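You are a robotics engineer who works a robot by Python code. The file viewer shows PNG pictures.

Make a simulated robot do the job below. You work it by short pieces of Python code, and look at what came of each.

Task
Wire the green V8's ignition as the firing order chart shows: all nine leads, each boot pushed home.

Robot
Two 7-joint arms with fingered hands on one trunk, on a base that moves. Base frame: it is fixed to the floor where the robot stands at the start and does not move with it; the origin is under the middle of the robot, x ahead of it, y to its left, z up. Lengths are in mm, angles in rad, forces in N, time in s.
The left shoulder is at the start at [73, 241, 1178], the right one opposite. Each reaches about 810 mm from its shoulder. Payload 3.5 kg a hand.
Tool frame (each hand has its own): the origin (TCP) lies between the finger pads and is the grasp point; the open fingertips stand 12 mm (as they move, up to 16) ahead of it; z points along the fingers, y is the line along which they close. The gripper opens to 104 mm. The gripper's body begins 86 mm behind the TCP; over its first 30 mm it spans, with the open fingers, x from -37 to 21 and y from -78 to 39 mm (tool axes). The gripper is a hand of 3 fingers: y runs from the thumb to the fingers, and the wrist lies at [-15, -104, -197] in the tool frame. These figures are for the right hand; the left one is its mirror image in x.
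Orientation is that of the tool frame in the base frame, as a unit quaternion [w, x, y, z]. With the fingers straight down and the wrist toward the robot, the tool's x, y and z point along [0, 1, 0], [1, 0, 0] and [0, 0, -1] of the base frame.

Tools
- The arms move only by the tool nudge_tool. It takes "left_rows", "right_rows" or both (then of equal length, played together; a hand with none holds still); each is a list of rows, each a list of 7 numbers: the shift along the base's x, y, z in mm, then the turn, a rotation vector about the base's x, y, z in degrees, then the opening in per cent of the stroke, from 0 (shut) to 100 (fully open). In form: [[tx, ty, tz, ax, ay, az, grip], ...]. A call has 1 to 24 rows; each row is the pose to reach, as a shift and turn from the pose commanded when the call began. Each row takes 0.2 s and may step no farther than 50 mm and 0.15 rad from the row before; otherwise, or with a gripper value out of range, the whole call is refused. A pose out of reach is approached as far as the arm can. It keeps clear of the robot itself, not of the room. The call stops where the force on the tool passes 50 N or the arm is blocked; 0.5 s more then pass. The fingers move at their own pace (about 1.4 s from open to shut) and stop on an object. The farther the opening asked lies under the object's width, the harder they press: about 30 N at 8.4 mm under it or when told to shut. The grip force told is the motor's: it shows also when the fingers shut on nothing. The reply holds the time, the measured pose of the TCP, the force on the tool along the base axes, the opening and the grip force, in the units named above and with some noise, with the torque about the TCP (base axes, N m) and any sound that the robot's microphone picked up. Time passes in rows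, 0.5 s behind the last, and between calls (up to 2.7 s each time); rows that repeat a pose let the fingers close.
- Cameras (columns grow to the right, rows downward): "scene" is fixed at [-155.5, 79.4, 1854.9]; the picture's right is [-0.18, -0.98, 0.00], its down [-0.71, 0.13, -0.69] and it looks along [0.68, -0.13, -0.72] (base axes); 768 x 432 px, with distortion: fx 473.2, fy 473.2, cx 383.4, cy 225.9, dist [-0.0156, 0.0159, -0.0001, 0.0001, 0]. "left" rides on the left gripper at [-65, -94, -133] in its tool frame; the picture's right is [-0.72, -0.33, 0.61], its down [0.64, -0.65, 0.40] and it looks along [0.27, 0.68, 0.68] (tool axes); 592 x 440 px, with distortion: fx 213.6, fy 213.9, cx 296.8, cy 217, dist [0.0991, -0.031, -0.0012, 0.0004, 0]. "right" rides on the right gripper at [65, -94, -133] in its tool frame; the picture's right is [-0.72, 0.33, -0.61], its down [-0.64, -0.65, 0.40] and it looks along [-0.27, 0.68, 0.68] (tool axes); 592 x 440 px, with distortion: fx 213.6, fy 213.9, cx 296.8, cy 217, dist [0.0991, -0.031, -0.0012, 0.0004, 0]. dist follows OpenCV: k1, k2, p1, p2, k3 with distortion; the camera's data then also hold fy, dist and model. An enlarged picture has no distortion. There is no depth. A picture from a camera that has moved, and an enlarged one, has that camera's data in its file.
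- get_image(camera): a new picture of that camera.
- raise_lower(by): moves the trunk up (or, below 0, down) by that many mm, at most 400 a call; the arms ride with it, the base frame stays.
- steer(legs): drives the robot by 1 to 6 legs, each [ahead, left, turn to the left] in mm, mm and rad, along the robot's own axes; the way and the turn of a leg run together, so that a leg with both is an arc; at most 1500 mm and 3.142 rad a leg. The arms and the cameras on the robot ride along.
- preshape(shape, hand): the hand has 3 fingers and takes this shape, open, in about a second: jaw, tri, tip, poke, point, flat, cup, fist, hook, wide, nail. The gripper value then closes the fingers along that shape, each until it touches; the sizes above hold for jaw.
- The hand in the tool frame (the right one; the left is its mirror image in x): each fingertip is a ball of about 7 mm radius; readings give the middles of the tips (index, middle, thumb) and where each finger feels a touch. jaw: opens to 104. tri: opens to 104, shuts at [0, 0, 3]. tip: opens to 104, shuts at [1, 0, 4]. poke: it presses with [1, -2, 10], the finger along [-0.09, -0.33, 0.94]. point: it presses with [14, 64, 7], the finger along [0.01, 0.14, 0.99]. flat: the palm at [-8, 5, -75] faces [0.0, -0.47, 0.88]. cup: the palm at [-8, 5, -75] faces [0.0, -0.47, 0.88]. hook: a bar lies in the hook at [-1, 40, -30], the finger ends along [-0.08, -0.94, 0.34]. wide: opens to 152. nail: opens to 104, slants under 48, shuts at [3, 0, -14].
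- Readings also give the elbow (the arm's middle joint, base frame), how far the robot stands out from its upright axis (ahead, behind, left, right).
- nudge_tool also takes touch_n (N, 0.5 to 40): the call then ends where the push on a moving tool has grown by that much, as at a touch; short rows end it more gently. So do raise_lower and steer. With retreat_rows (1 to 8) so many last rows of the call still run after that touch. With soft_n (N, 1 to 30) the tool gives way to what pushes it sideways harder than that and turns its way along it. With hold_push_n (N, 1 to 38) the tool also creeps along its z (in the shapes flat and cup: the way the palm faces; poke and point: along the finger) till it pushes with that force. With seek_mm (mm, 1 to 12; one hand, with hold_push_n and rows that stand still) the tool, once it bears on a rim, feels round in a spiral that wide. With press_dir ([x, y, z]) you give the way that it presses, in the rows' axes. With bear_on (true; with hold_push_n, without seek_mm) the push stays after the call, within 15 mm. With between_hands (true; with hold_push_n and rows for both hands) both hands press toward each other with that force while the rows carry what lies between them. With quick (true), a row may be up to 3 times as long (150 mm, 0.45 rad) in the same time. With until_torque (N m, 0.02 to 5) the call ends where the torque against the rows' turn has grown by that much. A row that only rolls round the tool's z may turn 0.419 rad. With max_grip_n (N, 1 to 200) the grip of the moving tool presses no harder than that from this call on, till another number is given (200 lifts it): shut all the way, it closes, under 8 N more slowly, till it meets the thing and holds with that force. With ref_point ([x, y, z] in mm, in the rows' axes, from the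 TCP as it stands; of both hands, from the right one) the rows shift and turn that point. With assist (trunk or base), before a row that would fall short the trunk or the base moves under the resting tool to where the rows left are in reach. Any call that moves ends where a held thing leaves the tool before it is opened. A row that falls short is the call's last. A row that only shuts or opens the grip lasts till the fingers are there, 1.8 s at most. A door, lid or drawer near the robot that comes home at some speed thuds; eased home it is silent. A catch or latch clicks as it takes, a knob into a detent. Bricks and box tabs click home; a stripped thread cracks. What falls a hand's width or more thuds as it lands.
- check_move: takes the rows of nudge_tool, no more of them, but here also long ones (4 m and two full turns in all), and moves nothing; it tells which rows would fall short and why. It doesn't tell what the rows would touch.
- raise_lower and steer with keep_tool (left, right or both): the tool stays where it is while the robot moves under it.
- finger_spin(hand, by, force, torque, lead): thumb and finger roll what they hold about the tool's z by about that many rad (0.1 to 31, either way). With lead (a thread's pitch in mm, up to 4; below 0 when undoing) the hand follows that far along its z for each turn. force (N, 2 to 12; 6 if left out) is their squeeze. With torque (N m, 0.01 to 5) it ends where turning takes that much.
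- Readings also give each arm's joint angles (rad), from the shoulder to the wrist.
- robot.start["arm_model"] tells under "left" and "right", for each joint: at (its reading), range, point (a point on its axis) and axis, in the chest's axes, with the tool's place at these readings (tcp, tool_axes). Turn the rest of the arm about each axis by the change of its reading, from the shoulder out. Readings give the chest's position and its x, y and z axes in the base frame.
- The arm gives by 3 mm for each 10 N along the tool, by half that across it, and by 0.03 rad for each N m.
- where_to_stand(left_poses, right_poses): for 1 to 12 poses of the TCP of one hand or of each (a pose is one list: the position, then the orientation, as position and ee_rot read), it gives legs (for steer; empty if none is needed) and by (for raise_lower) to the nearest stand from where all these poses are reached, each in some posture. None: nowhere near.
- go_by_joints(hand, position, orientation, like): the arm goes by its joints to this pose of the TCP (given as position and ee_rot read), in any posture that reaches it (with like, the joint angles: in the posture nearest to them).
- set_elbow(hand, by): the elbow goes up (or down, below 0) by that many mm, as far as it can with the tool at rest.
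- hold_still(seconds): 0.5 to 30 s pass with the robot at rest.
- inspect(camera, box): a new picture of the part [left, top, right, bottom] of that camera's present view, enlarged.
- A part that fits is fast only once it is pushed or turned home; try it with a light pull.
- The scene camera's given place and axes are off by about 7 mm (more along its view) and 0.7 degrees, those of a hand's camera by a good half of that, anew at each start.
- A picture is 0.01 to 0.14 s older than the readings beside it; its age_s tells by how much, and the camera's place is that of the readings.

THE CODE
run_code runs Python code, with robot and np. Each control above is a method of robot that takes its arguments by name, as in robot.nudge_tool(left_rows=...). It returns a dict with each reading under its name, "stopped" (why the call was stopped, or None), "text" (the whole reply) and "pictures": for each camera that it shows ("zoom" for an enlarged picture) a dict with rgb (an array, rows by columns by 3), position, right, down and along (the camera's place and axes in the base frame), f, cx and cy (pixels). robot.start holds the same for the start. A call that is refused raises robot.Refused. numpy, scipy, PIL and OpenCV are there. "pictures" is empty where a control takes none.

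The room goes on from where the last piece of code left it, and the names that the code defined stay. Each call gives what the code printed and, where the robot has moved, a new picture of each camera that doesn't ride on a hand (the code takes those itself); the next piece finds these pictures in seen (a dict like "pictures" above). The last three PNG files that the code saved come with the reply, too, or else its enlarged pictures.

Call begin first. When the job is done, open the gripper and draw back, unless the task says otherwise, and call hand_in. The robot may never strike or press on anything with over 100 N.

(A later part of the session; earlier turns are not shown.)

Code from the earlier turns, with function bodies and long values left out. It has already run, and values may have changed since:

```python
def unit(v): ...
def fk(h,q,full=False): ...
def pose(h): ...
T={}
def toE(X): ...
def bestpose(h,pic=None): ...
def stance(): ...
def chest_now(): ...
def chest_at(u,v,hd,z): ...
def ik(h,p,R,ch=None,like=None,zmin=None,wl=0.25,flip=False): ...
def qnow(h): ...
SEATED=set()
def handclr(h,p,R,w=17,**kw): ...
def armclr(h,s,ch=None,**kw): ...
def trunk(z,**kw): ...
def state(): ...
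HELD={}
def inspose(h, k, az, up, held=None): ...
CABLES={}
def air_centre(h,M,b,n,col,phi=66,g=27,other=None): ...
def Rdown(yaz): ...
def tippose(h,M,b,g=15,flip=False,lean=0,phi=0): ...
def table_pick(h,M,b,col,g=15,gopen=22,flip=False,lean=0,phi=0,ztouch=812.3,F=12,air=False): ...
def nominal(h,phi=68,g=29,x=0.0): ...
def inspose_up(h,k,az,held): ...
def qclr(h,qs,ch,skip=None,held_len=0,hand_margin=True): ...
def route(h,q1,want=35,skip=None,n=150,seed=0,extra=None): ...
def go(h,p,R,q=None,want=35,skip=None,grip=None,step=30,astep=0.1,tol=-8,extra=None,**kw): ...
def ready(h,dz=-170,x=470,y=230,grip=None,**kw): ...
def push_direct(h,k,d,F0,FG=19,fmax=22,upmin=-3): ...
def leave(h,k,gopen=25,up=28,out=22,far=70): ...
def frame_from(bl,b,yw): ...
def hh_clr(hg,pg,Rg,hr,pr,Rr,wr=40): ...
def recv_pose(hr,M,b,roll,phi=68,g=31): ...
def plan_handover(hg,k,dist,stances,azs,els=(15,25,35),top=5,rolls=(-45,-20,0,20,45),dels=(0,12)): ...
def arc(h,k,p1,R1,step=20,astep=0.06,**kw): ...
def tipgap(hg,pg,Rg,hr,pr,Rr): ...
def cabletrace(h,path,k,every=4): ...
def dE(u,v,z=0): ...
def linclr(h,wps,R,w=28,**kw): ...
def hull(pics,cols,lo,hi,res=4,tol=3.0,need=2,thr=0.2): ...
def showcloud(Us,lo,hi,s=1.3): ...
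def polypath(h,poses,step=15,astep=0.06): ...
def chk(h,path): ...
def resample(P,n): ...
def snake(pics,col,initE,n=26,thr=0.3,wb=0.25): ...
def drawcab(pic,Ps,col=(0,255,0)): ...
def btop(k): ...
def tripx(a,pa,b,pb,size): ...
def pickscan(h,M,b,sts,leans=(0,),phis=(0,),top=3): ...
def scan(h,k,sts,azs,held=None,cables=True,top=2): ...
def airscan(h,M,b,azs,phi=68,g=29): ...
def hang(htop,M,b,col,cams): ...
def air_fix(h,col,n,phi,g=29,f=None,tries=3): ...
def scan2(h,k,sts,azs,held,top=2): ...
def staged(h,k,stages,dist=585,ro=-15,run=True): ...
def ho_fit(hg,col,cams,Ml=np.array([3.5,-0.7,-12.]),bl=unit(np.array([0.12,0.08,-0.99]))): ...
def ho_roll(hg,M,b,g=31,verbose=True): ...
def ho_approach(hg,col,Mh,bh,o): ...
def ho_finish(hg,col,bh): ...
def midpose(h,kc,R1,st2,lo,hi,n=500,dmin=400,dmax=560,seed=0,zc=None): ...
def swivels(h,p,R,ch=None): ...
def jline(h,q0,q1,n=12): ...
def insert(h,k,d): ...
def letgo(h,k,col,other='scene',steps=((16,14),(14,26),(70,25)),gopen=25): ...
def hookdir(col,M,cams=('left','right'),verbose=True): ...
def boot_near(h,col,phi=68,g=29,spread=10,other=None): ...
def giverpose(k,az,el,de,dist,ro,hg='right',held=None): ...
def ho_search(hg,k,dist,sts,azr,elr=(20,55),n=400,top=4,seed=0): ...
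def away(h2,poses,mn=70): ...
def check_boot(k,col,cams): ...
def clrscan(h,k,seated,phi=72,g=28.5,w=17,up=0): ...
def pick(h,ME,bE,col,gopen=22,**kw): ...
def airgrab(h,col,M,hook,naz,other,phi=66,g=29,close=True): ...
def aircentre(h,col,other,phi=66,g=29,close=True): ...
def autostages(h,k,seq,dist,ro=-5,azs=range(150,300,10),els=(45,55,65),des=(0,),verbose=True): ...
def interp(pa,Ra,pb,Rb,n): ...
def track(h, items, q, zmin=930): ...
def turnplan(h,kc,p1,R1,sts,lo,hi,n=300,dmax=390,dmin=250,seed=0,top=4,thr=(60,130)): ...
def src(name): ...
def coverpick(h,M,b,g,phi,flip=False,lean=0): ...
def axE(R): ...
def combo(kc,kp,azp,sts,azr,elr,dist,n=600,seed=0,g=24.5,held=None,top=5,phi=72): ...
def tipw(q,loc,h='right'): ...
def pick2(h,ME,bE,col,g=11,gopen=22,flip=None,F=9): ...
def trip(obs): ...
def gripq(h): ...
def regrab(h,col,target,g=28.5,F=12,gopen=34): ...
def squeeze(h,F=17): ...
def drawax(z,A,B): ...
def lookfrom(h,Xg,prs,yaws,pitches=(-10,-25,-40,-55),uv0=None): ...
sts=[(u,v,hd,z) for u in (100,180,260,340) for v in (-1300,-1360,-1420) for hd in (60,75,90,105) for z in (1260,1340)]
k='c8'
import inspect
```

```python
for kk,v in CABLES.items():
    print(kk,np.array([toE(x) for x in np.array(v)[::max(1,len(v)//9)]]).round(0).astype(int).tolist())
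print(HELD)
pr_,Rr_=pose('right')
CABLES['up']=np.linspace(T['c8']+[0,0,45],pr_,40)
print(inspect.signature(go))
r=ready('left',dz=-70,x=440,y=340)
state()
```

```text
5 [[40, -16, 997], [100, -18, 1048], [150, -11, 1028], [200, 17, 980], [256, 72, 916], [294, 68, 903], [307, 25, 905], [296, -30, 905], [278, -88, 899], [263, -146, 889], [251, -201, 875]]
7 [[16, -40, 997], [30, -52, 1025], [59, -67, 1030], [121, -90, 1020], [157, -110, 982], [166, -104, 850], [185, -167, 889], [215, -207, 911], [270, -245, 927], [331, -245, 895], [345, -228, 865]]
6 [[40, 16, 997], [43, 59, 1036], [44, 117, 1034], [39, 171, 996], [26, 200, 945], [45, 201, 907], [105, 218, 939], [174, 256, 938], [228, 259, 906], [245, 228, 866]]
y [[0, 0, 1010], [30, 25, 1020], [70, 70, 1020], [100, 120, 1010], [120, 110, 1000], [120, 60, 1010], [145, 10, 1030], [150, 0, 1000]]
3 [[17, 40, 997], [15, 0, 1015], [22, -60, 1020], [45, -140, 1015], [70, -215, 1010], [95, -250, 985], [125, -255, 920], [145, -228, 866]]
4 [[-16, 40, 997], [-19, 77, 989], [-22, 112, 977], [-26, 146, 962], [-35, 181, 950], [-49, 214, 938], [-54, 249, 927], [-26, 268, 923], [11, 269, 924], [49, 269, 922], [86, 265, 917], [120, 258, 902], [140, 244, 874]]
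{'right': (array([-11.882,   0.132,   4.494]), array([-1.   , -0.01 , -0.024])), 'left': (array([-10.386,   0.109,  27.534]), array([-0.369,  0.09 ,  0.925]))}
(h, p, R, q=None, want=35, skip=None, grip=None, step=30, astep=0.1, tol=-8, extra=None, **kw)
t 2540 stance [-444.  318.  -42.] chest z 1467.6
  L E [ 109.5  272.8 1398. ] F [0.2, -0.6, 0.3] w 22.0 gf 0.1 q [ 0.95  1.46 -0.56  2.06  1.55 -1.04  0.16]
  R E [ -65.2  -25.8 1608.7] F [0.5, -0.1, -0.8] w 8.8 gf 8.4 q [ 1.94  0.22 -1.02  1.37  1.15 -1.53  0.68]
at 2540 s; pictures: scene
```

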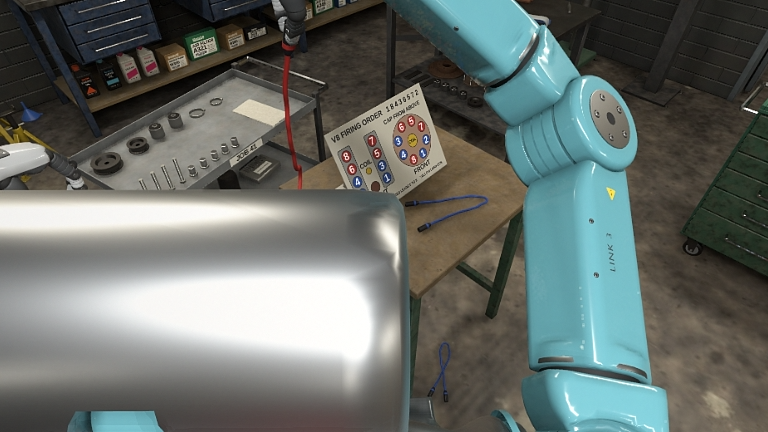

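```python
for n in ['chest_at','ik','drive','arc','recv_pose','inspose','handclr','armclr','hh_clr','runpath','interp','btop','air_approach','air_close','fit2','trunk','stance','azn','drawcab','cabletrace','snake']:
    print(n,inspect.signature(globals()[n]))
print(type(sts),len(sts),sts[:3])
for nm in ['stages','seq','stg','best','res']:
    if nm in globals(): print(nm,str(globals()[nm])[:500])
print(QG,QR)
print(src('recv_pose')); print(src('inspose')); print(src('chest_at'))
```

```text
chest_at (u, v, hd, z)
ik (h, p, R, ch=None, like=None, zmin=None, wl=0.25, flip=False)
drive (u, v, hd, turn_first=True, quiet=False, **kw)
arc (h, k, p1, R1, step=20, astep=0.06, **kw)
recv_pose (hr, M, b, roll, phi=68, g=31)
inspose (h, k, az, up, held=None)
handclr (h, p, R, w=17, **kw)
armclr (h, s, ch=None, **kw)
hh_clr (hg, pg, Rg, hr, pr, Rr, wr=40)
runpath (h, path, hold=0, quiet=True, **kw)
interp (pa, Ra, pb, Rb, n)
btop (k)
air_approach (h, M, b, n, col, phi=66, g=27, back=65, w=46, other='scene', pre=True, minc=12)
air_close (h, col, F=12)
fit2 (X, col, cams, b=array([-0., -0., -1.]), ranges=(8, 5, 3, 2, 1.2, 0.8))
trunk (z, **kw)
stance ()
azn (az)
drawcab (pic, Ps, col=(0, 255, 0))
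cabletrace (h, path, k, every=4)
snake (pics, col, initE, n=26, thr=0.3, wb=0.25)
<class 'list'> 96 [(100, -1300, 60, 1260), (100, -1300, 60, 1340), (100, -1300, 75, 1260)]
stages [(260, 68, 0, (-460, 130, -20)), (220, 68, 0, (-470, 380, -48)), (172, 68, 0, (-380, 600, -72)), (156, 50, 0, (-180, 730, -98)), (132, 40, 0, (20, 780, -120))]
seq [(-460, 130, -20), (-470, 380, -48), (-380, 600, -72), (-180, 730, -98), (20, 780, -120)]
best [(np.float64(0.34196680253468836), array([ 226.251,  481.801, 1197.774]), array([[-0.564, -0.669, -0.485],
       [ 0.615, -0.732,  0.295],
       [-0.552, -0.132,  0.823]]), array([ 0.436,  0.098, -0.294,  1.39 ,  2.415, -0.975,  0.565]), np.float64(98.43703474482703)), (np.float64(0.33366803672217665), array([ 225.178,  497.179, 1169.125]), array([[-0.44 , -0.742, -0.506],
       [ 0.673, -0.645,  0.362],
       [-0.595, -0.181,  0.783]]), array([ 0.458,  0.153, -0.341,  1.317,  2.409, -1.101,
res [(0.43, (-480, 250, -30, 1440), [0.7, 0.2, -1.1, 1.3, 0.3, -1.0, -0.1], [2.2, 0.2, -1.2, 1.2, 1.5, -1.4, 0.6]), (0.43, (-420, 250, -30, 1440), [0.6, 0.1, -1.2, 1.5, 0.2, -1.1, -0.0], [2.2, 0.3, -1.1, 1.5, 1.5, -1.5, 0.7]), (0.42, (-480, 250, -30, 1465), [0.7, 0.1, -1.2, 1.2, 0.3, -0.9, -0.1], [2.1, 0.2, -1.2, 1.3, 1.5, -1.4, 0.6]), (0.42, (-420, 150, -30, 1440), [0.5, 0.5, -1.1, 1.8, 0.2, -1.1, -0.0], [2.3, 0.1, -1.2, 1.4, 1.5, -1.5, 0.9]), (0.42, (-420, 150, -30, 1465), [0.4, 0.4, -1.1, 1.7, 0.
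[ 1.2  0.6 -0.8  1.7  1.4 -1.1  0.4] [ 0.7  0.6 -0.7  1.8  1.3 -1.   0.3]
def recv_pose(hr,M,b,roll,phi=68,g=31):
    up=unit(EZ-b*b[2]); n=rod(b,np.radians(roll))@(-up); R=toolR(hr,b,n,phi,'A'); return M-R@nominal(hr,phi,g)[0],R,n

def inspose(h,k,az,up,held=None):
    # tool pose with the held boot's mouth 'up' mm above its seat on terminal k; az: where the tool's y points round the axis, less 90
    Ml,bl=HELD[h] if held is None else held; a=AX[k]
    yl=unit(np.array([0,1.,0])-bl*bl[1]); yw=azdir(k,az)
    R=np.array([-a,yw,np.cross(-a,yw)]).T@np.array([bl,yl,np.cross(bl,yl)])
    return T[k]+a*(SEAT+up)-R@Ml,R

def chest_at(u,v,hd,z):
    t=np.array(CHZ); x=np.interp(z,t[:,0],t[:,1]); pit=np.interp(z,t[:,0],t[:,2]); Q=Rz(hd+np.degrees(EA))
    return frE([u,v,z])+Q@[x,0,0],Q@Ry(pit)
at 2540 s; pictures: none, as the robot has not moved
```

```python
CABLES.pop('up',None)
sts=[(u,v,hd,z) for u in (300,400,500,600) for v in (720,800,880) for hd in (-110,-125,-140,-155) for z in (1180,1240,1300)]
import time; t0=time.time()
res=combo('c8','p8',210,sts,(75,135),(22,45),585,n=500)
print(time.time()-t0)
```

```text
121 stances reach the plug
0.28 (300, 800, -140, 1300) [101.  35.  -5.  -7.  10.   6. 162. 224. 188.] [ 1.1  0.6 -0.7  1.7  2.  -0.5 -0.5] [ 0.9  0.1 -0.3  1.3  1.9 -1.   0.5] [-134.  484. 1328.]
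0.28 (300, 800, -140, 1300) [101.  35.  -5.  -7. -10.  11. 163. 240. 205.] [ 1.1  0.6 -0.7  1.7  2.  -0.5 -0.5] [ 1.1  0.2 -0.4  1.2  1.9 -1.2  0.8] [-134.  484. 1328.]
0.27 (300, 720, -140, 1240) [ 94.  34.   2.  22.  10.  14. 170. 201.  87.] [ 1.2  0.7 -0.4  2.   1.9 -0.9 -0.4] [ 0.9  0.3 -0.6  1.8  1.9 -0.6  0.8] [ -74.  498. 1320.]
0.27 (400, 880, -140, 1240) [ 91.  24. -11.   5.  10.   9. 149. 210. 210.] [ 0.8  0.4 -0.4  1.7  2.2 -0.5 -1.3] [ 1.3  0.2 -0.7  0.9  2.2 -1.2  0.1] [ -50.  548. 1231.]
0.27 (300, 800, -140, 1300) [101.  35.  -5.  -7. -30.  14. 164. 257. 242.] [ 1.1  0.6 -0.7  1.7  2.  -0.5 -0.5] [ 1.3  0.2 -0.6  0.9  2.1 -1.3  0.9] [-134.  484. 1328.]
1.3381402492523193
at 2540 s; pictures: none, as the robot has not moved
```

```python
sts=[(u,v,hd,z) for u in (100,200,300,400) for v in (680,760,840) for hd in (-95,-110,-125) for z in (1240,1300,1350)]
res=combo('c8','p8',210,sts,(105,160),(25,50),585,n=2500,top=8)
print(res[0] if res else None)
print(src('azdir'))
```

```text
94 stances reach the plug
0.30 (100, 840, -125, 1240) [111.  28.  -6.  11.  30.   5. 151. 209. 164.] [ 0.8  0.7 -0.4  2.   2.1 -0.6 -0.8] [ 0.8  0.1 -0.4  1.7  1.8 -0.8  0.3] [-228.  494. 1269.]
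0.30 (100, 760, -125, 1240) [111.  33.  -6.  23.  30.   8. 157. 219.  87.] [ 1.   0.7 -0.2  2.1  2.  -0.9 -0.6] [ 0.8  0.2 -0.5  1.9  1.7 -0.5  0.6] [-211.  469. 1318.]
0.30 (100, 760, -125, 1240) [111.  33.  -6.  23.  10.  15. 158. 234. 107.] [ 1.   0.7 -0.2  2.1  2.  -0.9 -0.6] [ 1.1  0.4 -0.8  1.9  1.9 -0.5  0.9] [-211.  469. 1318.]
0.30 (100, 840, -125, 1240) [111.  28.  -6.  11.  10.  11. 152. 229. 155.] [ 0.8  0.7 -0.4  2.   2.1 -0.6 -0.8] [ 0.9  0.2 -0.4  1.6  1.7 -1.   0.7] [-228.  494. 1269.]
0.29 (100, 840, -125, 1240) [123.  32. -10.  -7.  10.   6. 149. 262. 180.] [ 1.1  0.5 -0.4  1.4  2.3 -0.9 -0.9] [ 1.2  0.2 -0.7  1.3  1.9 -0.7  0.6] [-311.  429. 1303.]
0.29 (100, 840, -125, 1240) [111.  28.  -6.  11. -10.  14. 154. 247. 159.] [ 0.8  0.7 -0.4  2.   2.1 -0.6 -0.8] [ 1.2  0.3 -0.7  1.5  2.  -1.   0.9] [-228.  494. 1269.]
0.29 (100, 840, -125, 1300) [105.  35. -10.  15.  10.  12. 157. 239. 199.] [ 1.   0.7 -0.7  2.1  1.6 -0.4 -0.3] [ 0.8  0.1 -0.2  1.6  1.9 -1.2  0.6] [-166.  473. 1332.]
0.29 (100, 760, -125, 1300) [117.  34.  -7. -22. -10.   7. 159. 262. 177.] [ 0.6  0.7 -0.2  2.1  1.6 -0.5  0.1] [ 1.1  0.3 -0.8  1.6  2.  -0.7  1. ] [-258.  445. 1322.]
{'sc': np.float64(0.2971002465197992), 'st': (100, 840, -125, 1240), 'a': 111.43462554429765, 'e': 27.715104325435654, 'de': -5.910739538907056, 'ro': 11.364781908182131, 'rr': 30, 'c': np.float64(5.169232701808258), 'ang': np.float64(151.19963751972458), 'qg': array([ 0.831,  0.66 , -0.372,  1.999,  2.06 , -0.634, -0.828]), 'qr': array([ 0.805,  0.091, -0.374,  1.651,  1.849, -0.822,  0.261]), 'pg': array([  22.361,  417.303, 1268.676]), 'pr': array([  40.435,  406.574, 1261.254]), 'Rr': array([[-0.286, -0.34 , -0.896],
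       [-0.38 , -0.818,  0.432],
       [-0.879,  0.464,  0.105]]), 'cl': np.float64(209.44033742465166), 'ca': np.float64(164.03286011658258)}
None
at 2540 s; pictures: none, as the robot has not moved
```

```python
seq=[(-400,580,-68),(-200,730,-95),(20,790,-118),(200,810,-132)]
stages=autostages('right','c8',seq,595,ro=0,azs=range(90,280,10),els=(45,55,65,72))
print(stages)
staged('right','c8',stages,dist=595,ro=0,run=False)
f=ho_fit('right','red',('right','left'))
```

```text
(-400, 580, -68) [(np.float64(0.1658772275200123), 220, 72, 0, [0.18, 0.45, 0.43]), (np.float64(0.10090133350504196), 220, 65, 0, [0.11, 0.45, 0.43]), (np.float64(-0.5300900775221584), 190, 72, 0, [-0.51, 0.31, 0.44])]
(-200, 730, -95) [(np.float64(0.4323427723000936), 180, 65, 0, [0.44, 0.44, 0.43]), (np.float64(0.4258693990977086), 170, 65, 0, [0.44, 0.44, 0.44]), (np.float64(0.42470283007013704), 180, 72, 0, [0.43, 0.44, 0.43])]
(20, 790, -118) [(np.float64(0.428773494581801), 150, 55, 0, [0.44, 0.44, 0.43]), (np.float64(0.4251388497873996), 150, 45, 0, [0.43, 0.45, 0.44]), (np.float64(0.4176084718862978), 150, 65, 0, [0.43, 0.43, 0.42])]
(200, 810, -132) [(np.float64(0.42732955920650884), 130, 45, 0, [0.44, 0.44, 0.43]), (np.float64(0.41897169700825404), 130, 55, 0, [0.43, 0.43, 0.42]), (np.float64(0.4102590468558188), 120, 45, 0, [0.43, 0.43, 0.43])]
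[(220, 72, 0, (-400, 580, -68)), (180, 65, 0, (-200, 730, -95)), (150, 55, 0, (20, 790, -118)), (130, 45, 0, (200, 810, -132))]
220 72 [-181.  -96. 1553.] 0.18 0.43
180 65 [-286.   21. 1527.] 0.44 0.43
150 55 [-327.  188. 1476.] 0.44 0.43
130 45 [-301.  336. 1411.] 0.44 0.43
  held [-3.6  0.5 -9.9] [-0.19  0.12 -0.98] E [ -69.   -28.9 1618.1] [-0.24 -0.12  0.96] edges 41 43
at 2540 s; pictures: 3999_zoom.png, 4001_zoom.png
```

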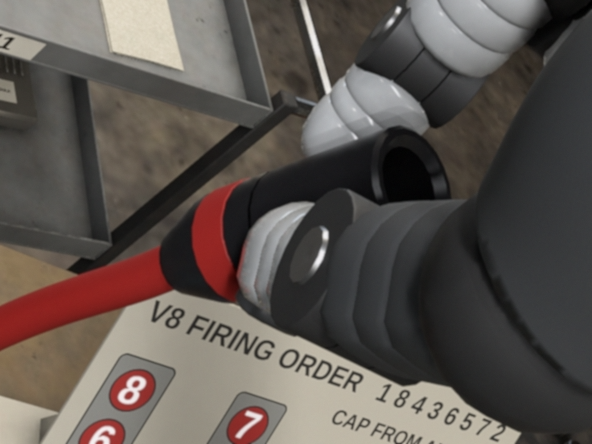

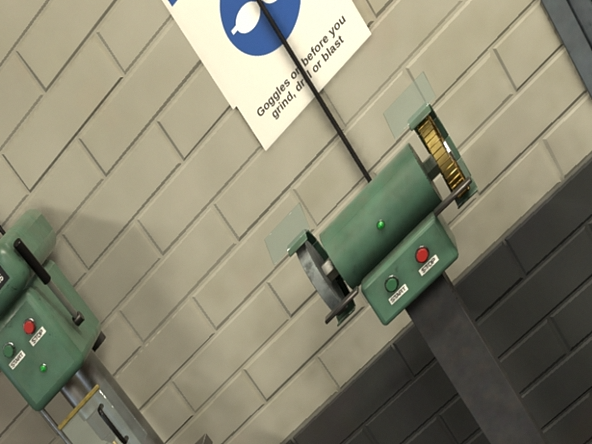

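```python
seq=[(-440,470,-55),(-370,620,-74),(-200,730,-95),(20,790,-118),(200,810,-132)]
stages=autostages('right','c8',seq,600,ro=0,azs=range(90,280,10),els=(45,55,65,72),verbose=False)
print(stages)
staged('right','c8',stages[:3],dist=600,ro=0,run=True)
state()
```

```text
[(200, 65, 0, (-440, 470, -55)), (180, 65, 0, (-370, 620, -74)), (160, 55, 0, (-200, 730, -95)), (130, 65, 0, (20, 790, -118)), (120, 45, 0, (200, 810, -132))]
200 65 [-274.  -67. 1533.] 0.45 0.45
180 65 [-288.   18. 1533.] 0.45 0.44
160 55 [-356.  133. 1482.] 0.45 0.45
stance [-441.434  469.342  -55.058] stop None t 2549.6 [('right_touch', [[1.8, 6.5, 2.6], None, [0.3, -8.1, 2.7]])]
  w 10.1 [-0.7, 0.3, -0.2]
stance [-365.63   621.635  -74.195] stop None t 2557.9 [('right_touch', [[1.6, 7.0, 3.3], None, [0.8, -7.8, 2.6]])]
  w 10.4 [-0.6, 0.2, -0.1]
stance [-197.662  726.784  -95.05 ] stop None t 2567.9 [('right_touch', [[0.8, 6.6, 2.6], None, [1.5, -7.9, 2.2]])]
  w 10.4 [0.3, -0.1, -0.6]
t 2568 stance [-198.  727.  -95.] chest z 1464.1
  L E [  99.8  260.1 1397.7] F [0.6, -0.5, -0.5] w 22.0 gf 0.0 q [ 0.97  1.45 -0.56  2.06  1.55 -1.06  0.16]
  R E [-356.1  133.4 1482.5] F [0.3, -0.1, -0.6] w 10.4 gf 8.2 q [ 1.33  0.48 -0.64  1.15  1.85 -1.08 -0.87]
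at 2568 s; pictures: scene
```

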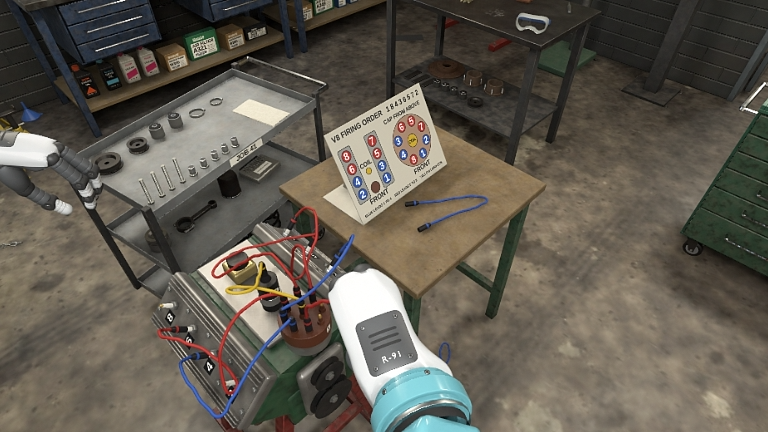

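```python
staged('right','c8',[(140,50,0,(20,790,-118))],dist=595,ro=0,run=True)
r=trunk(1380,keep_tool='right'); state()
staged('right','c8',[(120,42,0,(200,810,-132))],dist=590,ro=0,run=False)
```

```text
140 50 [-326.  259. 1447.] 0.43 0.44
stance [  19.698  793.015 -117.625] stop None t 2578.4 [('right_touch', [[1.5, 7.0, 3.5], None, [1.1, -7.4, 2.5]])]
  w 9.4 [0.8, 0.6, 0.0]
  * right_touch [[1.0, 6.7, 2.9], None, [0.8, -8.4, 2.9]]
t 2580 stance [  20.  793. -118.] chest z 1382.9
  L E [ 116.9  245.8 1318. ] F [0.8, -0.1, -0.3] w 22.0 gf 0.1 q [ 0.77  1.43 -0.31  2.08  1.54 -1.1   0.17]
  R E [-322.7  256.8 1448.5] F [-0.1, 0.3, -1.5] w 9.4 gf 8.2 q [ 1.52  0.3  -0.69  0.84  1.96 -1.08 -1.  ]
120 42 [-253.  390. 1387.] 0.44 0.45
at 2580 s; pictures: scene
```

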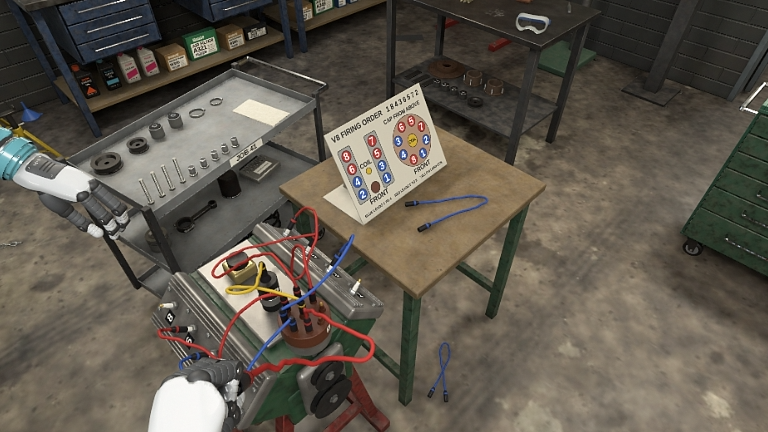

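```python
nm=nominal('left',72,24.5); print(nm)
for st in [(300,800,-140,1300),(300,800,-140,1240),(200,810,-132,1280),(380,820,-140,1260),(250,780,-130,1260)]:
    ch=chest_at(*st); print(st)
    for azp in (180,200,220,240,260):
        p,R=inspose('left','p8',azp,0,held=(nm[0],nm[1])); s=ik('left',p,R,ch=ch)
        p2,R2=inspose('left','p8',azp,70,held=(nm[0],nm[1])); s2=ik('left',p2,R2,ch=ch,like=s['q'])
        print('   ',azp,'%.2f %.2f'%(s['score'],s2['score']),s['q'].round(1),handclr('left',p,R),armclr('left',s,ch=ch))
```

```text
(array([-7.571,  0.   , 26.501]), array([-0.309,  0.   ,  0.951]))
(300, 800, -140, 1300)
    180 0.45 0.25 [-0.6  0.7  0.   1.8 -1.2 -0.3  0.7] (np.float64(6.838550668150488), np.float64(69.351792996703)) 171.12859357734257
    200 0.45 0.37 [-0.6  0.7 -0.1  1.8 -1.4 -0.7  1.1] (np.float64(6.838550668150492), np.float64(60.24050396877445)) 171.12859357734237
    220 0.45 0.38 [-0.4  0.7 -0.3  1.8 -1.3 -1.   1.3] (np.float64(6.838550668150535), np.float64(53.3139999997281)) 171.12859357734246
    240 0.45 0.38 [-0.3  0.7 -0.5  1.7 -1.2 -1.3  1.5] (np.float64(6.838550668150591), np.float64(51.90403011353085)) 154.6255267198368
    260 0.45 0.37 [-0.2  0.6 -0.5  1.7 -1.1 -1.5  1.6] (np.float64(6.838550668150567), np.float64(56.46916395664863)) 131.75694428900803
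(300, 800, -140, 1240)
    180 0.44 0.17 [-0.7  0.4  0.4  2.1  0.1 -0.2 -0.8] (np.float64(6.838550668150488), np.float64(69.351792996703)) 171.12859357734254
    200 0.45 0.21 [-0.7  0.6  0.1  2.1 -1.2 -0.5  0.8] (np.float64(6.838550668150492), np.float64(60.24050396877445)) 171.12859357734237
    220 0.45 0.25 [-0.6  0.7 -0.1  2.  -1.2 -0.9  1.1] (np.float64(6.838550668150535), np.float64(53.3139999997281)) 171.12859357734246
    240 0.45 0.29 [-0.4  0.7 -0.3  2.  -1.1 -1.3  1.3] (np.float64(6.838550668150591), np.float64(51.90403011353085)) 154.6255267198367
    260 0.45 0.32 [-0.3  0.6 -0.3  2.  -1.1 -1.5  1.5] (np.float64(6.838550668150567), np.float64(56.46916395664863)) 131.75694428900812
(200, 810, -132, 1280)
    180 0.45 0.17 [-0.7  0.7  0.2  1.8  0.5  0.1 -1.1] (np.float64(6.838550668150488), np.float64(69.351792996703)) 171.12859357734254
    200 0.45 0.30 [-0.7  0.7  0.1  1.8 -1.7 -0.4  1.4] (np.float64(6.838550668150492), np.float64(60.24050396877445)) 171.12859357734249
    220 0.45 0.30 [-0.6  0.7 -0.1  1.8 -1.5 -0.7  1.4] (np.float64(6.838550668150535), np.float64(53.3139999997281)) 171.12859357734243
    240 0.45 0.38 [-0.5  0.7 -0.2  1.8 -1.3 -1.   1.5] (np.float64(6.838550668150591), np.float64(51.90403011353085)) 154.6255267198368
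    260 0.45 0.38 [-0.3  0.7 -0.4  1.8 -1.1 -1.3  1.7] (np.float64(6.838550668150567), np.float64(56.46916395664863)) 131.75694428900812
(380, 820, -140, 1260)
    180 0.45 0.30 [-0.4  0.7 -0.1  2.  -0.6 -0.5  0.1] (np.float64(6.838550668150488), np.float64(69.351792996703)) 171.12859357734254
    200 0.45 0.35 [-0.3  0.7 -0.2  1.9 -1.  -0.7  0.7] (np.float64(6.838550668150492), np.float64(60.24050396877445)) 171.12859357734254
    220 0.45 0.38 [-0.2  0.7 -0.4  1.8 -1.1 -1.   1. ] (np.float64(6.838550668150535), np.float64(53.3139999997281)) 171.12859357734246
    240 0.45 0.38 [-0.   0.7 -0.6  1.8 -1.  -1.4  1.3] (np.float64(6.838550668150591), np.float64(51.90403011353085)) 154.62552671983693
    260 0.44 0.37 [ 0.   0.5 -0.5  1.7 -1.1 -1.5  1.4] (np.float64(6.838550668150567), np.float64(56.46916395664863)) 131.75694428900815
(250, 780, -130, 1260)
    180 0.45 0.20 [-0.7  0.7  0.1  2.  -0.8 -0.2  0.2] (np.float64(6.838550668150488), np.float64(69.351792996703)) 171.12859357734254
    200 0.45 0.28 [-0.6  0.7 -0.1  2.  -1.3 -0.5  0.9] (np.float64(6.838550668150492), np.float64(60.24050396877445)) 171.1285935773424
    220 0.45 0.33 [-0.5  0.7 -0.2  1.9 -1.3 -0.8  1.2] (np.float64(6.838550668150535), np.float64(53.3139999997281)) 171.12859357734246
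    240 0.45 0.36 [-0.3  0.7 -0.4  1.9 -1.2 -1.2  1.3] (np.float64(6.838550668150591), np.float64(51.90403011353085)) 154.6255267198368
    260 0.45 0.27 [-0.2  0.7 -0.6  1.9 -1.1 -1.5  1.5] (np.float64(6.838550668150567), np.float64(56.46916395664863)) 131.75694428900803
at 2580 s; pictures: none, as the robot has not moved
```

```python
staged('right','c8',[(120,42,0,(200,810,-132))],dist=595,ro=0,run=True)
r=trunk(1300,keep_tool='right')
staged('right','c8',[(103,36,-4,(300,800,-140))],dist=595,ro=-5,run=True)
state()
pic=robot.get_image(camera='right')['pictures']['right']
from PIL import Image
Image.fromarray(pic['rgb']).save('a.png')
```

```text
120 42 [-255.  393. 1390.] 0.43 0.45
stance [ 203.729  805.26  -132.063] stop None t 2589.2 [('right_touch', [[0.4, 6.1, 3.1], None, [2.2, -9.4, 1.9]])]
  w 11.2 [0.7, -0.3, -1.6]
  * right_touch [[0.7, 5.6, 2.9], None, [0.5, -8.8, 2.1]]
103 36 [-144.  477. 1344.] 0.28 0.45
stance [ 297.769  801.656 -139.626] stop None t 2597.7 [('right_touch', [[1.5, 6.2, 1.9], None, [1.1, -8.9, 2.3]])]
  w 11.2 [-0.5, 0.2, 0.0]
t 2598 stance [ 298.  802. -140.] chest z 1299.8
  L E [ 181.5  260.4 1236.7] F [0.2, 0.1, -0.9] w 22.0 gf 0.1 q [ 0.64  1.48 -0.15  2.12  1.57 -1.08  0.18]
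  R E [-144.9  478.4 1343. ] F [-0.5, 0.2, 0.0] w 11.2 gf 8.2 q [ 1.18  0.7  -0.84  1.93  0.85 -0.34  0.45]
at 2598 s; pictures: scene, a.png
```

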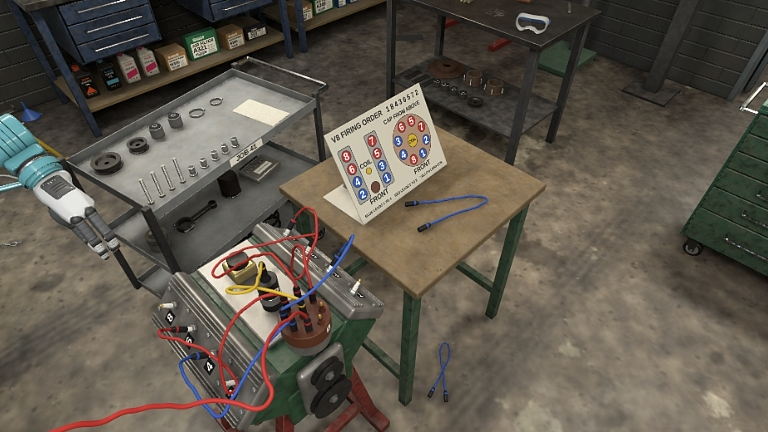

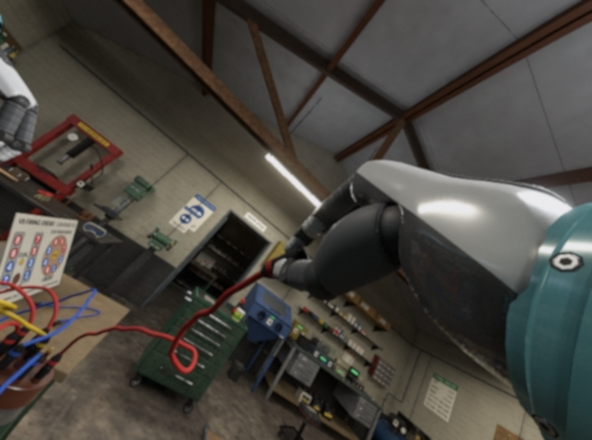

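```python
f=ho_fit('right','red',('right',),Ml=HELD['right'][0],bl=HELD['right'][1])
print(type(f), f.keys() if isinstance(f,dict) else f)
Mh,bh=(f['M'],f['b']) if isinstance(f,dict) else f[:2]
o=ho_roll('right',Mh,bh,g=25)
print(type(o),str(o)[:600])
```

```text
held [-6.5  3.4 -6.4] [-0.17  0.19 -0.97] E [-150.4  482.4 1349.3] [-0.17  0.79  0.59] edges 38 40
<class 'dict'> dict_keys(['M', 'b', 'P', 'n', 'N', 'ims', 'qs'])
  roll 0 clr 4.6 score 0.40 [ 1.1  0.1 -0.4  1.1  2.  -1.   0.6]
  roll -10 clr 6.0 score 0.40 [ 1.2  0.1 -0.5  1.   2.  -1.1  0.7]
  roll 10 clr 3.0 score 0.40 [ 1.   0.1 -0.3  1.2  1.9 -0.9  0.5]
<class 'tuple'> (np.float64(0.8030298560764773), 0, array([ 109.88 ,  435.139, 1333.68 ]), array([[-0.178, -0.694, -0.698],
       [ 0.172, -0.72 ,  0.672],
       [-0.969, -0.   ,  0.248]]), array([-0.427,  0.411, -0.805]), array([ 1.078,  0.126, -0.408,  1.149,  1.969, -1.014,  0.609]), np.float64(4.608303214999338), np.float64(0.4040703204795075))
at 2598 s; pictures: 4027_zoom.png
```

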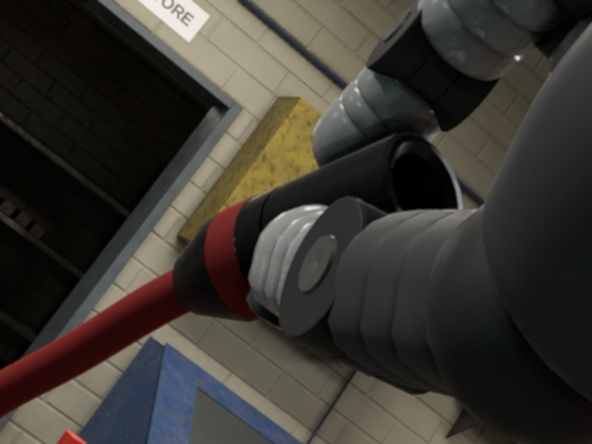

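```python
pt,Rt=bestpose('right')
Ml,bl=np.array([-3.0,0.5,-10.3]),unit(np.array([-0.18,0.13,-0.975])); HELD['right']=(Ml,bl)
Mh,bh=pt+Rt@Ml,Rt@bl
o=ho_roll('right',Mh,bh,g=25)
CABLES['up']=np.linspace(T['c8']+[0,0,45],pt,40)
out=ho_approach('right','red',Mh,bh,o)
print(str(out)[:600])
state()
```

```text
roll -10 clr 4.0 score 0.40 [ 1.2  0.2 -0.6  1.1  2.1 -1.1  0.7]
  roll 0 clr 1.8 score 0.41 [ 1.1  0.1 -0.4  1.2  1.9 -1.   0.6]
  roll 10 clr -0.2 score 0.41 [ 1.   0.1 -0.3  1.3  1.9 -0.9  0.5]
[]
boot at E [-149.6  486.8 1347.6] axis E [-0.142  0.841  0.522] edges 61 66
  centring error [ 0.9  0.1 -1.1] axis [-0.37   0.003  0.929] edges 76 80
{'M': array([  90.984,  456.687, 1347.422]), 'b': array([-0.588,  0.619,  0.521]), 'P': {'R': 7.9, 'b0': 28.0, 'b1': 34.0, 'L': 44.5, 'r': 4.8}, 'n': 76, 'N': 80, 'ims': [<PIL.Image.Image image mode=RGB size=336x336 at 0x7FEFA429E170>, <PIL.Image.Image image mode=RGB size=336x336 at 0x7FEFA429C9B0>], 'qs': [{'rgb': array([[[0, 0, 0],
        [0, 0, 0],
        [0, 0, 0],
        ...,
        [0, 0, 0],
        [0, 0, 0],
        [0, 0, 0]],

       [[0, 0, 0],
        [0, 0, 0],
        [0, 0, 0],
        ...,
        [0, 0, 0],
        [0, 0, 0],
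        [0, 0, 0]],

       [[0, 0, 0],
      
t 2605 stance [ 298.  802. -140.] chest z 1298.4
  L E [-145.4  459.7 1332.3] F [0.9, 0.2, -0.7] w 44.6 gf 0.0 q [ 1.23  0.15 -0.5   0.97  2.03 -1.18  0.65]
  R E [-145.3  478.5 1343. ] F [-0.4, -0.5, -0.6] w 10.8 gf 8.2 q [ 1.18  0.7  -0.84  1.93  0.85 -0.34  0.45]
at 2605 s; pictures: scene, 4033_zoom.png, 4036_zoom.png, 4038_zoom.png
```

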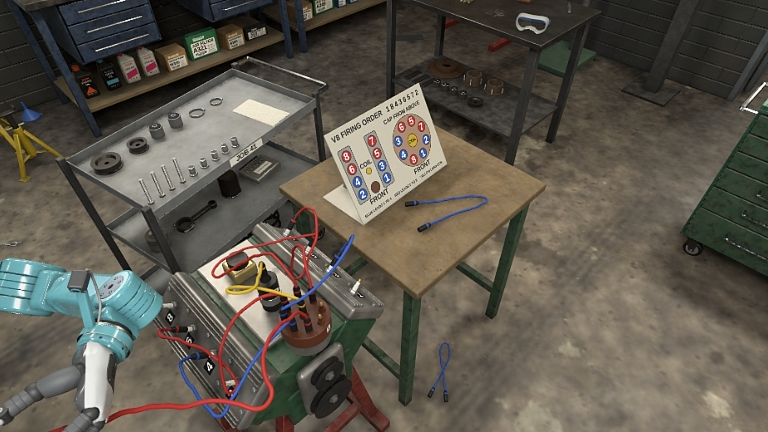

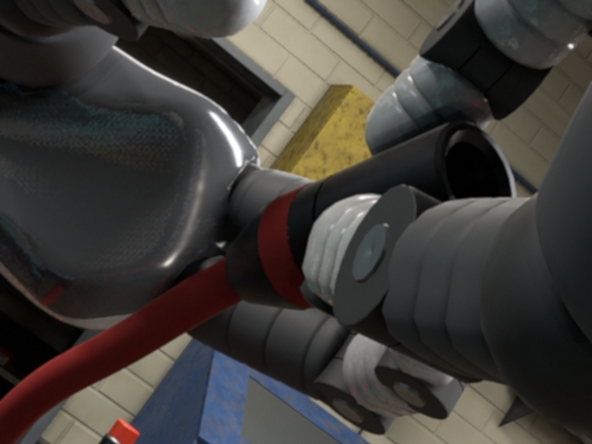

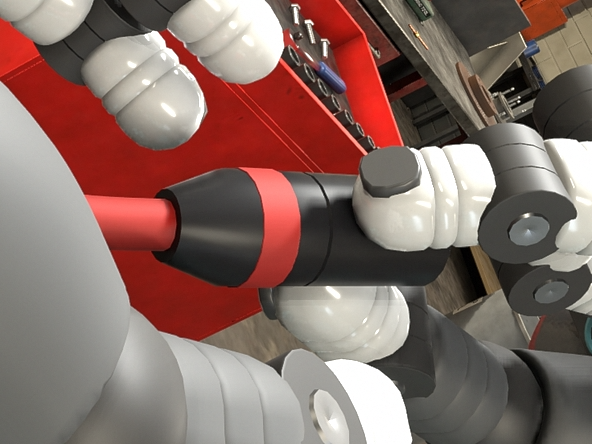

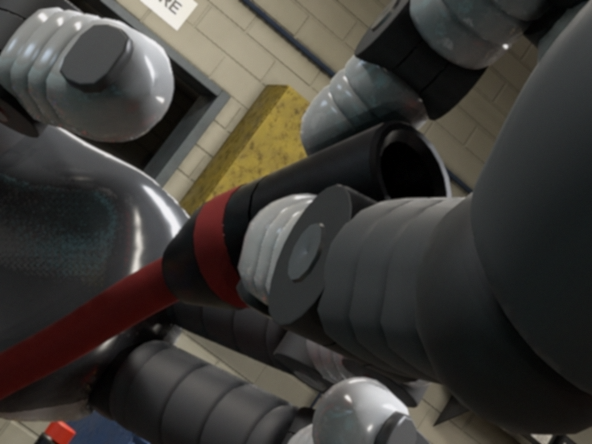

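```python
f=air_centre('left',out['M'],out['b'],o[4],'red',68,25,other='right')
bh=f['b']; print(HELD['left'])
k='p8'
for azp in (200,220):
    p1,R1=inspose('left',k,azp,75)
    print(azp,toE(p1))
    try:
        tp=turnplan('left','c8',p1,R1,[stance()[:3].tolist()+[1300]] if False else [tuple(stance())],(50,250,1050),(350,520,1330),n=400,dmax=560,dmin=400)
        print(str(tp)[:300])
    except Exception as e:
        import traceback; traceback.print_exc()
```

```text
centring error [-1.3  0.2  4.5] axis [-0.371  0.003  0.929] edges 77 79
  centring error [0.  0.6 0.8] axis [-0.371  0.005  0.929] edges 72 78
(array([-9.273,  0.745, 27.185]), array([-0.371,  0.005,  0.929]))
200 [344.809 270.739 906.075]
Traceback (most recent call last):
  File "code432", line 8, in <module>
    tp=turnplan('left','c8',p1,R1,[stance()[:3].tolist()+[1300]] if False else [tuple(stance())],(50,250,1050),(350,520,1330),n=400,dmax=560,dmin=400)
  File "code298", line 25, in turnplan
    if ik(h,pm,Rm,ch0,zmin=1000) is None or ik(h,pm,Rm,chest_at(*st2),zmin=1000) is None: continue
                                                       ~~~~~~~~^^^^^^
TypeError: chest_at() missing 1 required positional argument: 'z'
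220 [344.261 270.682 906.131]
Traceback (most recent call last):
  File "code432", line 8, in <module>
    tp=turnplan('left','c8',p1,R1,[stance()[:3].tolist()+[1300]] if False else [tuple(stance())],(50,250,1050),(350,520,1330),n=400,dmax=560,dmin=400)
  File "code298", line 25, in turnplan
    if ik(h,pm,Rm,ch0,zmin=1000) is None or ik(h,pm,Rm,chest_at(*st2),zmin=1000) is None: continue
                                                       ~~~~~~~~^^^^^^
TypeError: chest_at() missing 1 required positional argument: 'z'
at 2606 s; pictures: scene, 4043_zoom.png, 4046_zoom.png, 4048_zoom.png
```

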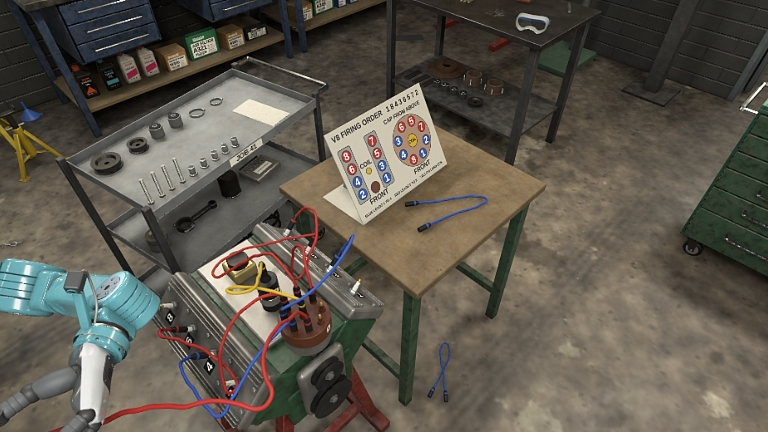

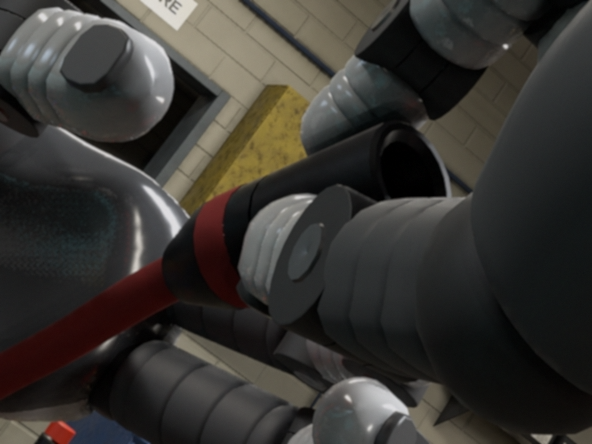

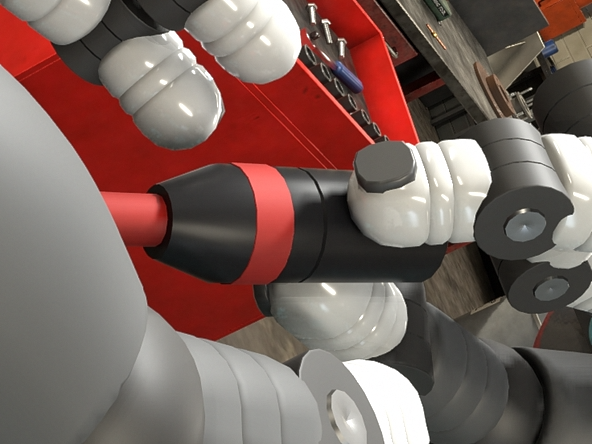

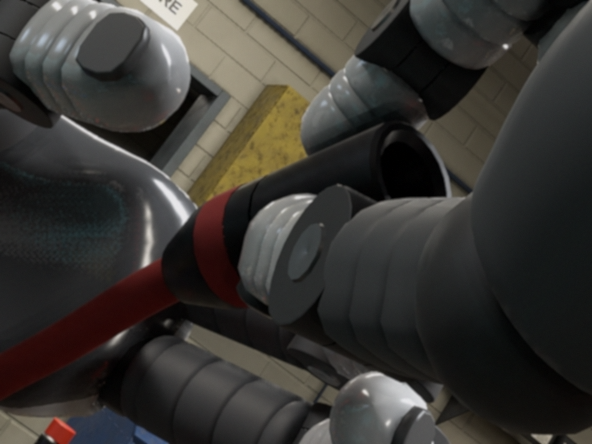

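```python
st0=tuple(stance())+(1299.,)
for azp in (200,220):
    p1,R1=inspose('left',k,azp,75)
    print(azp,'tower dir in tool',(R1.T@unit(btop('c8')-p1)).round(2),'tool x in E',axE(R1))
    try:
        tp=turnplan('left','c8',p1,R1,[st0],(0,250,1050),(350,520,1330),n=500,dmax=570,dmin=400)
        print(str(tp[0])[:900] if tp else tp)
    except Exception as e:
        import traceback; traceback.print_exc()
```

```text
200 tower dir in tool [-0.19  0.98 -0.09] tool x in E [[0.32, -0.35, 0.88], [-0.94, -0.25, 0.24], [0.13, -0.9, -0.41]]
[0.12 0.12 0.35 1.31] [  17.  427. 1053.] z [ 0.02  0.59 -0.81] x [ 0.07 -0.81 -0.58] [ 297.769  801.656 -139.626 1299.   ] [ 1.   0.8 -1.   1.7  1.7 -1.   0.3] [-0.2  1.2 -1.   2.1 -1.1 -1.4  1.1]
[0.09 0.09 0.29 1.29] [  40.  431. 1052.] z [ 0.12  0.29 -0.95] x [ 0.3  -0.92 -0.24] [ 297.769  801.656 -139.626 1299.   ] [ 1.2  0.8 -1.2  2.   1.2 -1.3  0.8] [-0.   1.2 -1.2  2.1 -1.1 -1.5  1.1]
[0.08 0.08 0.33 1.28] [  10.  444. 1054.] z [-0.06 -0.33 -0.94] x [-0.37 -0.87  0.33] [ 297.769  801.656 -139.626 1299.   ] [ 1.4  0.7 -1.5  2.1  0.9 -1.2  0.3] [ 0.2  1.3 -1.4  2.1 -1.  -1.5  1.2]
[0.06 0.06 0.3  1.33] [ 150.  362. 1074.] z [ 0.24  0.38 -0.89] x [ 0.67 -0.73 -0.14] [ 297.769  801.656 -139.626 1299.   ] [ 1.3  1.1 -1.2  2.1  1.4 -1.5  1. ] [-0.   1.2 -1.2  2.1 -1.1 -1.5  1.1]
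(np.float64(0.1178565558075321), np.float64(0.11929147351243627), np.float64(0.35143491770490415), np.float64(1.3105868129520488), array([ 262.703,  498.619, 1053.328]), array([[ 0.51 , -0.802, -0.311],
       [-0.632, -0.594,  0.497],
       [-0.584, -0.057, -0.81 ]]), array([ 297.769,  801.656, -139.626, 1299.   ]), [array([ 1.184,  0.23 , -0.548,  1.1  ,  1.996, -1.21 ,  0.621]), array([ 1.16 ,  0.313, -0.611,  1.171,  1.988, -1.232,  0.549]), array([ 1.137,  0.396, -0.673,  1.249,  1.969, -1.238,  0.48 ]), array([ 1.115,  0.479, -0.736,  1.335,  1.939, -1.228,  0.415]), array([ 1.093,  0.562, -0.8  ,  1.428,  1.895, -1.201,  0.356]), array([ 1.073,  0.643, -0.866,  1.524,  1.835, -1.159,  0.307]), array([ 1.055,  0.722, -0.939,  1.623,  1.757, -1.103,  0.272]), array([ 1.041,  0.796, -1.019,  1.722,  1.655, -1.035,  0.255]), array([ 1.041,  0.796, -1.019,  1.721,  1.655, -1.035,  0.2
220 tower dir in tool [-0.49  0.85 -0.21] tool x in E [[0.6, -0.24, 0.77], [-0.77, -0.46, 0.45], [0.24, -0.86, -0.46]]
[0.11 0.11 0.34 1.19] [  17.  427. 1053.] z [ 0.02  0.59 -0.81] x [ 0.07 -0.81 -0.58] [ 297.769  801.656 -139.626 1299.   ] [ 1.   0.8 -1.   1.7  1.7 -1.   0.3] [-0.4  0.9 -0.6  2.  -1.2 -1.4  1.1]
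[0.1  0.1  0.29 1.17] [  40.  431. 1052.] z [ 0.1   0.3  -0.95] x [ 0.34 -0.91 -0.25] [ 297.769  801.656 -139.626 1299.   ] [ 1.2  0.8 -1.2  2.   1.2 -1.3  0.9] [-0.2  1.1 -0.9  2.  -1.1 -1.6  1.2]
[0.07 0.07 0.33 1.25] [ 150.  362. 1074.] z [ 0.21  0.4  -0.89] x [ 0.71 -0.68 -0.14] [ 297.769  801.656 -139.626 1299.   ] [ 1.3  1.1 -1.2  2.1  1.4 -1.5  1.1] [-0.2  1.1 -0.9  2.  -1.1 -1.6  1.2]
[-0.06 -0.04  0.36  1.11] [  10.  444. 1054.] z [-0.06 -0.33 -0.94] x [-0.32 -0.89  0.33] [ 297.769  801.656 -139.626 1299.   ] [ 1.4  0.7 -1.5  2.1  0.9 -1.2  0.4] [-0.3  1.  -0.8  2.  -1.1 -1.5  1.2]
(np.float64(0.1130170545991186), np.float64(0.1130170545991186), np.float64(0.33575006174151506), np.float64(1.1852512844264445), array([ 262.703,  498.619, 1053.328]), array([[ 0.512, -0.801, -0.312],
       [-0.63 , -0.596,  0.497],
       [-0.584, -0.057, -0.81 ]]), array([ 297.769,  801.656, -139.626, 1299.   ]), [array([ 1.184,  0.23 , -0.548,  1.1  ,  1.996, -1.21 ,  0.622]), array([ 1.16 ,  0.313, -0.611,  1.172,  1.987, -1.232,  0.551]), array([ 1.137,  0.397, -0.673,  1.251,  1.968, -1.238,  0.481]), array([ 1.114,  0.48 , -0.736,  1.337,  1.938, -1.227,  0.417]), array([ 1.093,  0.562, -0.799,  1.429,  1.894, -1.2  ,  0.359]), array([ 1.072,  0.644, -0.866,  1.526,  1.834, -1.158,  0.31 ]), array([ 1.054,  0.722, -0.938,  1.625,  1.755, -1.102,  0.275]), array([ 1.04 ,  0.797, -1.019,  1.723,  1.653, -1.034,  0.259]), array([ 1.04 ,  0.797, -1.019,  1.723,  1.653, -1.034,  0.25
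at 2606 s; pictures: none, as the robot has not moved
```

```python
print([ (j['range']) for j in robot.start['arm_model']['left']['joints']] if 'joints' in robot.start['arm_model']['left'] else robot.start['arm_model']['left'].keys())
q0=qnow('left'); ch=chest_now()
x=fk('left',q0,ch) if len(inspect.signature(fk).parameters)>2 else fk('left',q0)
print(str(x)[:400]); print(pose('left')[0])
print(src('track')); print(src('ik'))
```

```text
(h, q, full=False)
dict_keys(['at', 'range', 'point', 'axis', 'slides', 'tcp', 'tool_axes'])
(array([531.508, -26.442,  70.689]), array([[-0.137,  0.817, -0.56 ],
       [-0.072, -0.572, -0.817],
       [-0.988, -0.072,  0.137]]), array([[ 20.   , 173.5  ,   0.   ],
       [ 20.   , 240.5  ,   0.   ],
       [104.178, 253.791, -30.323],
       [311.144, 270.981, -78.163],
       [400.383, 253.637, -55.595],
       [554.547, 193.445,  36.256],
       [556.982, 138.534,  39.905]]), array([[
[ 109.1  439.  1334.5]
None
at 2606 s; pictures: none, as the robot has not moved
```

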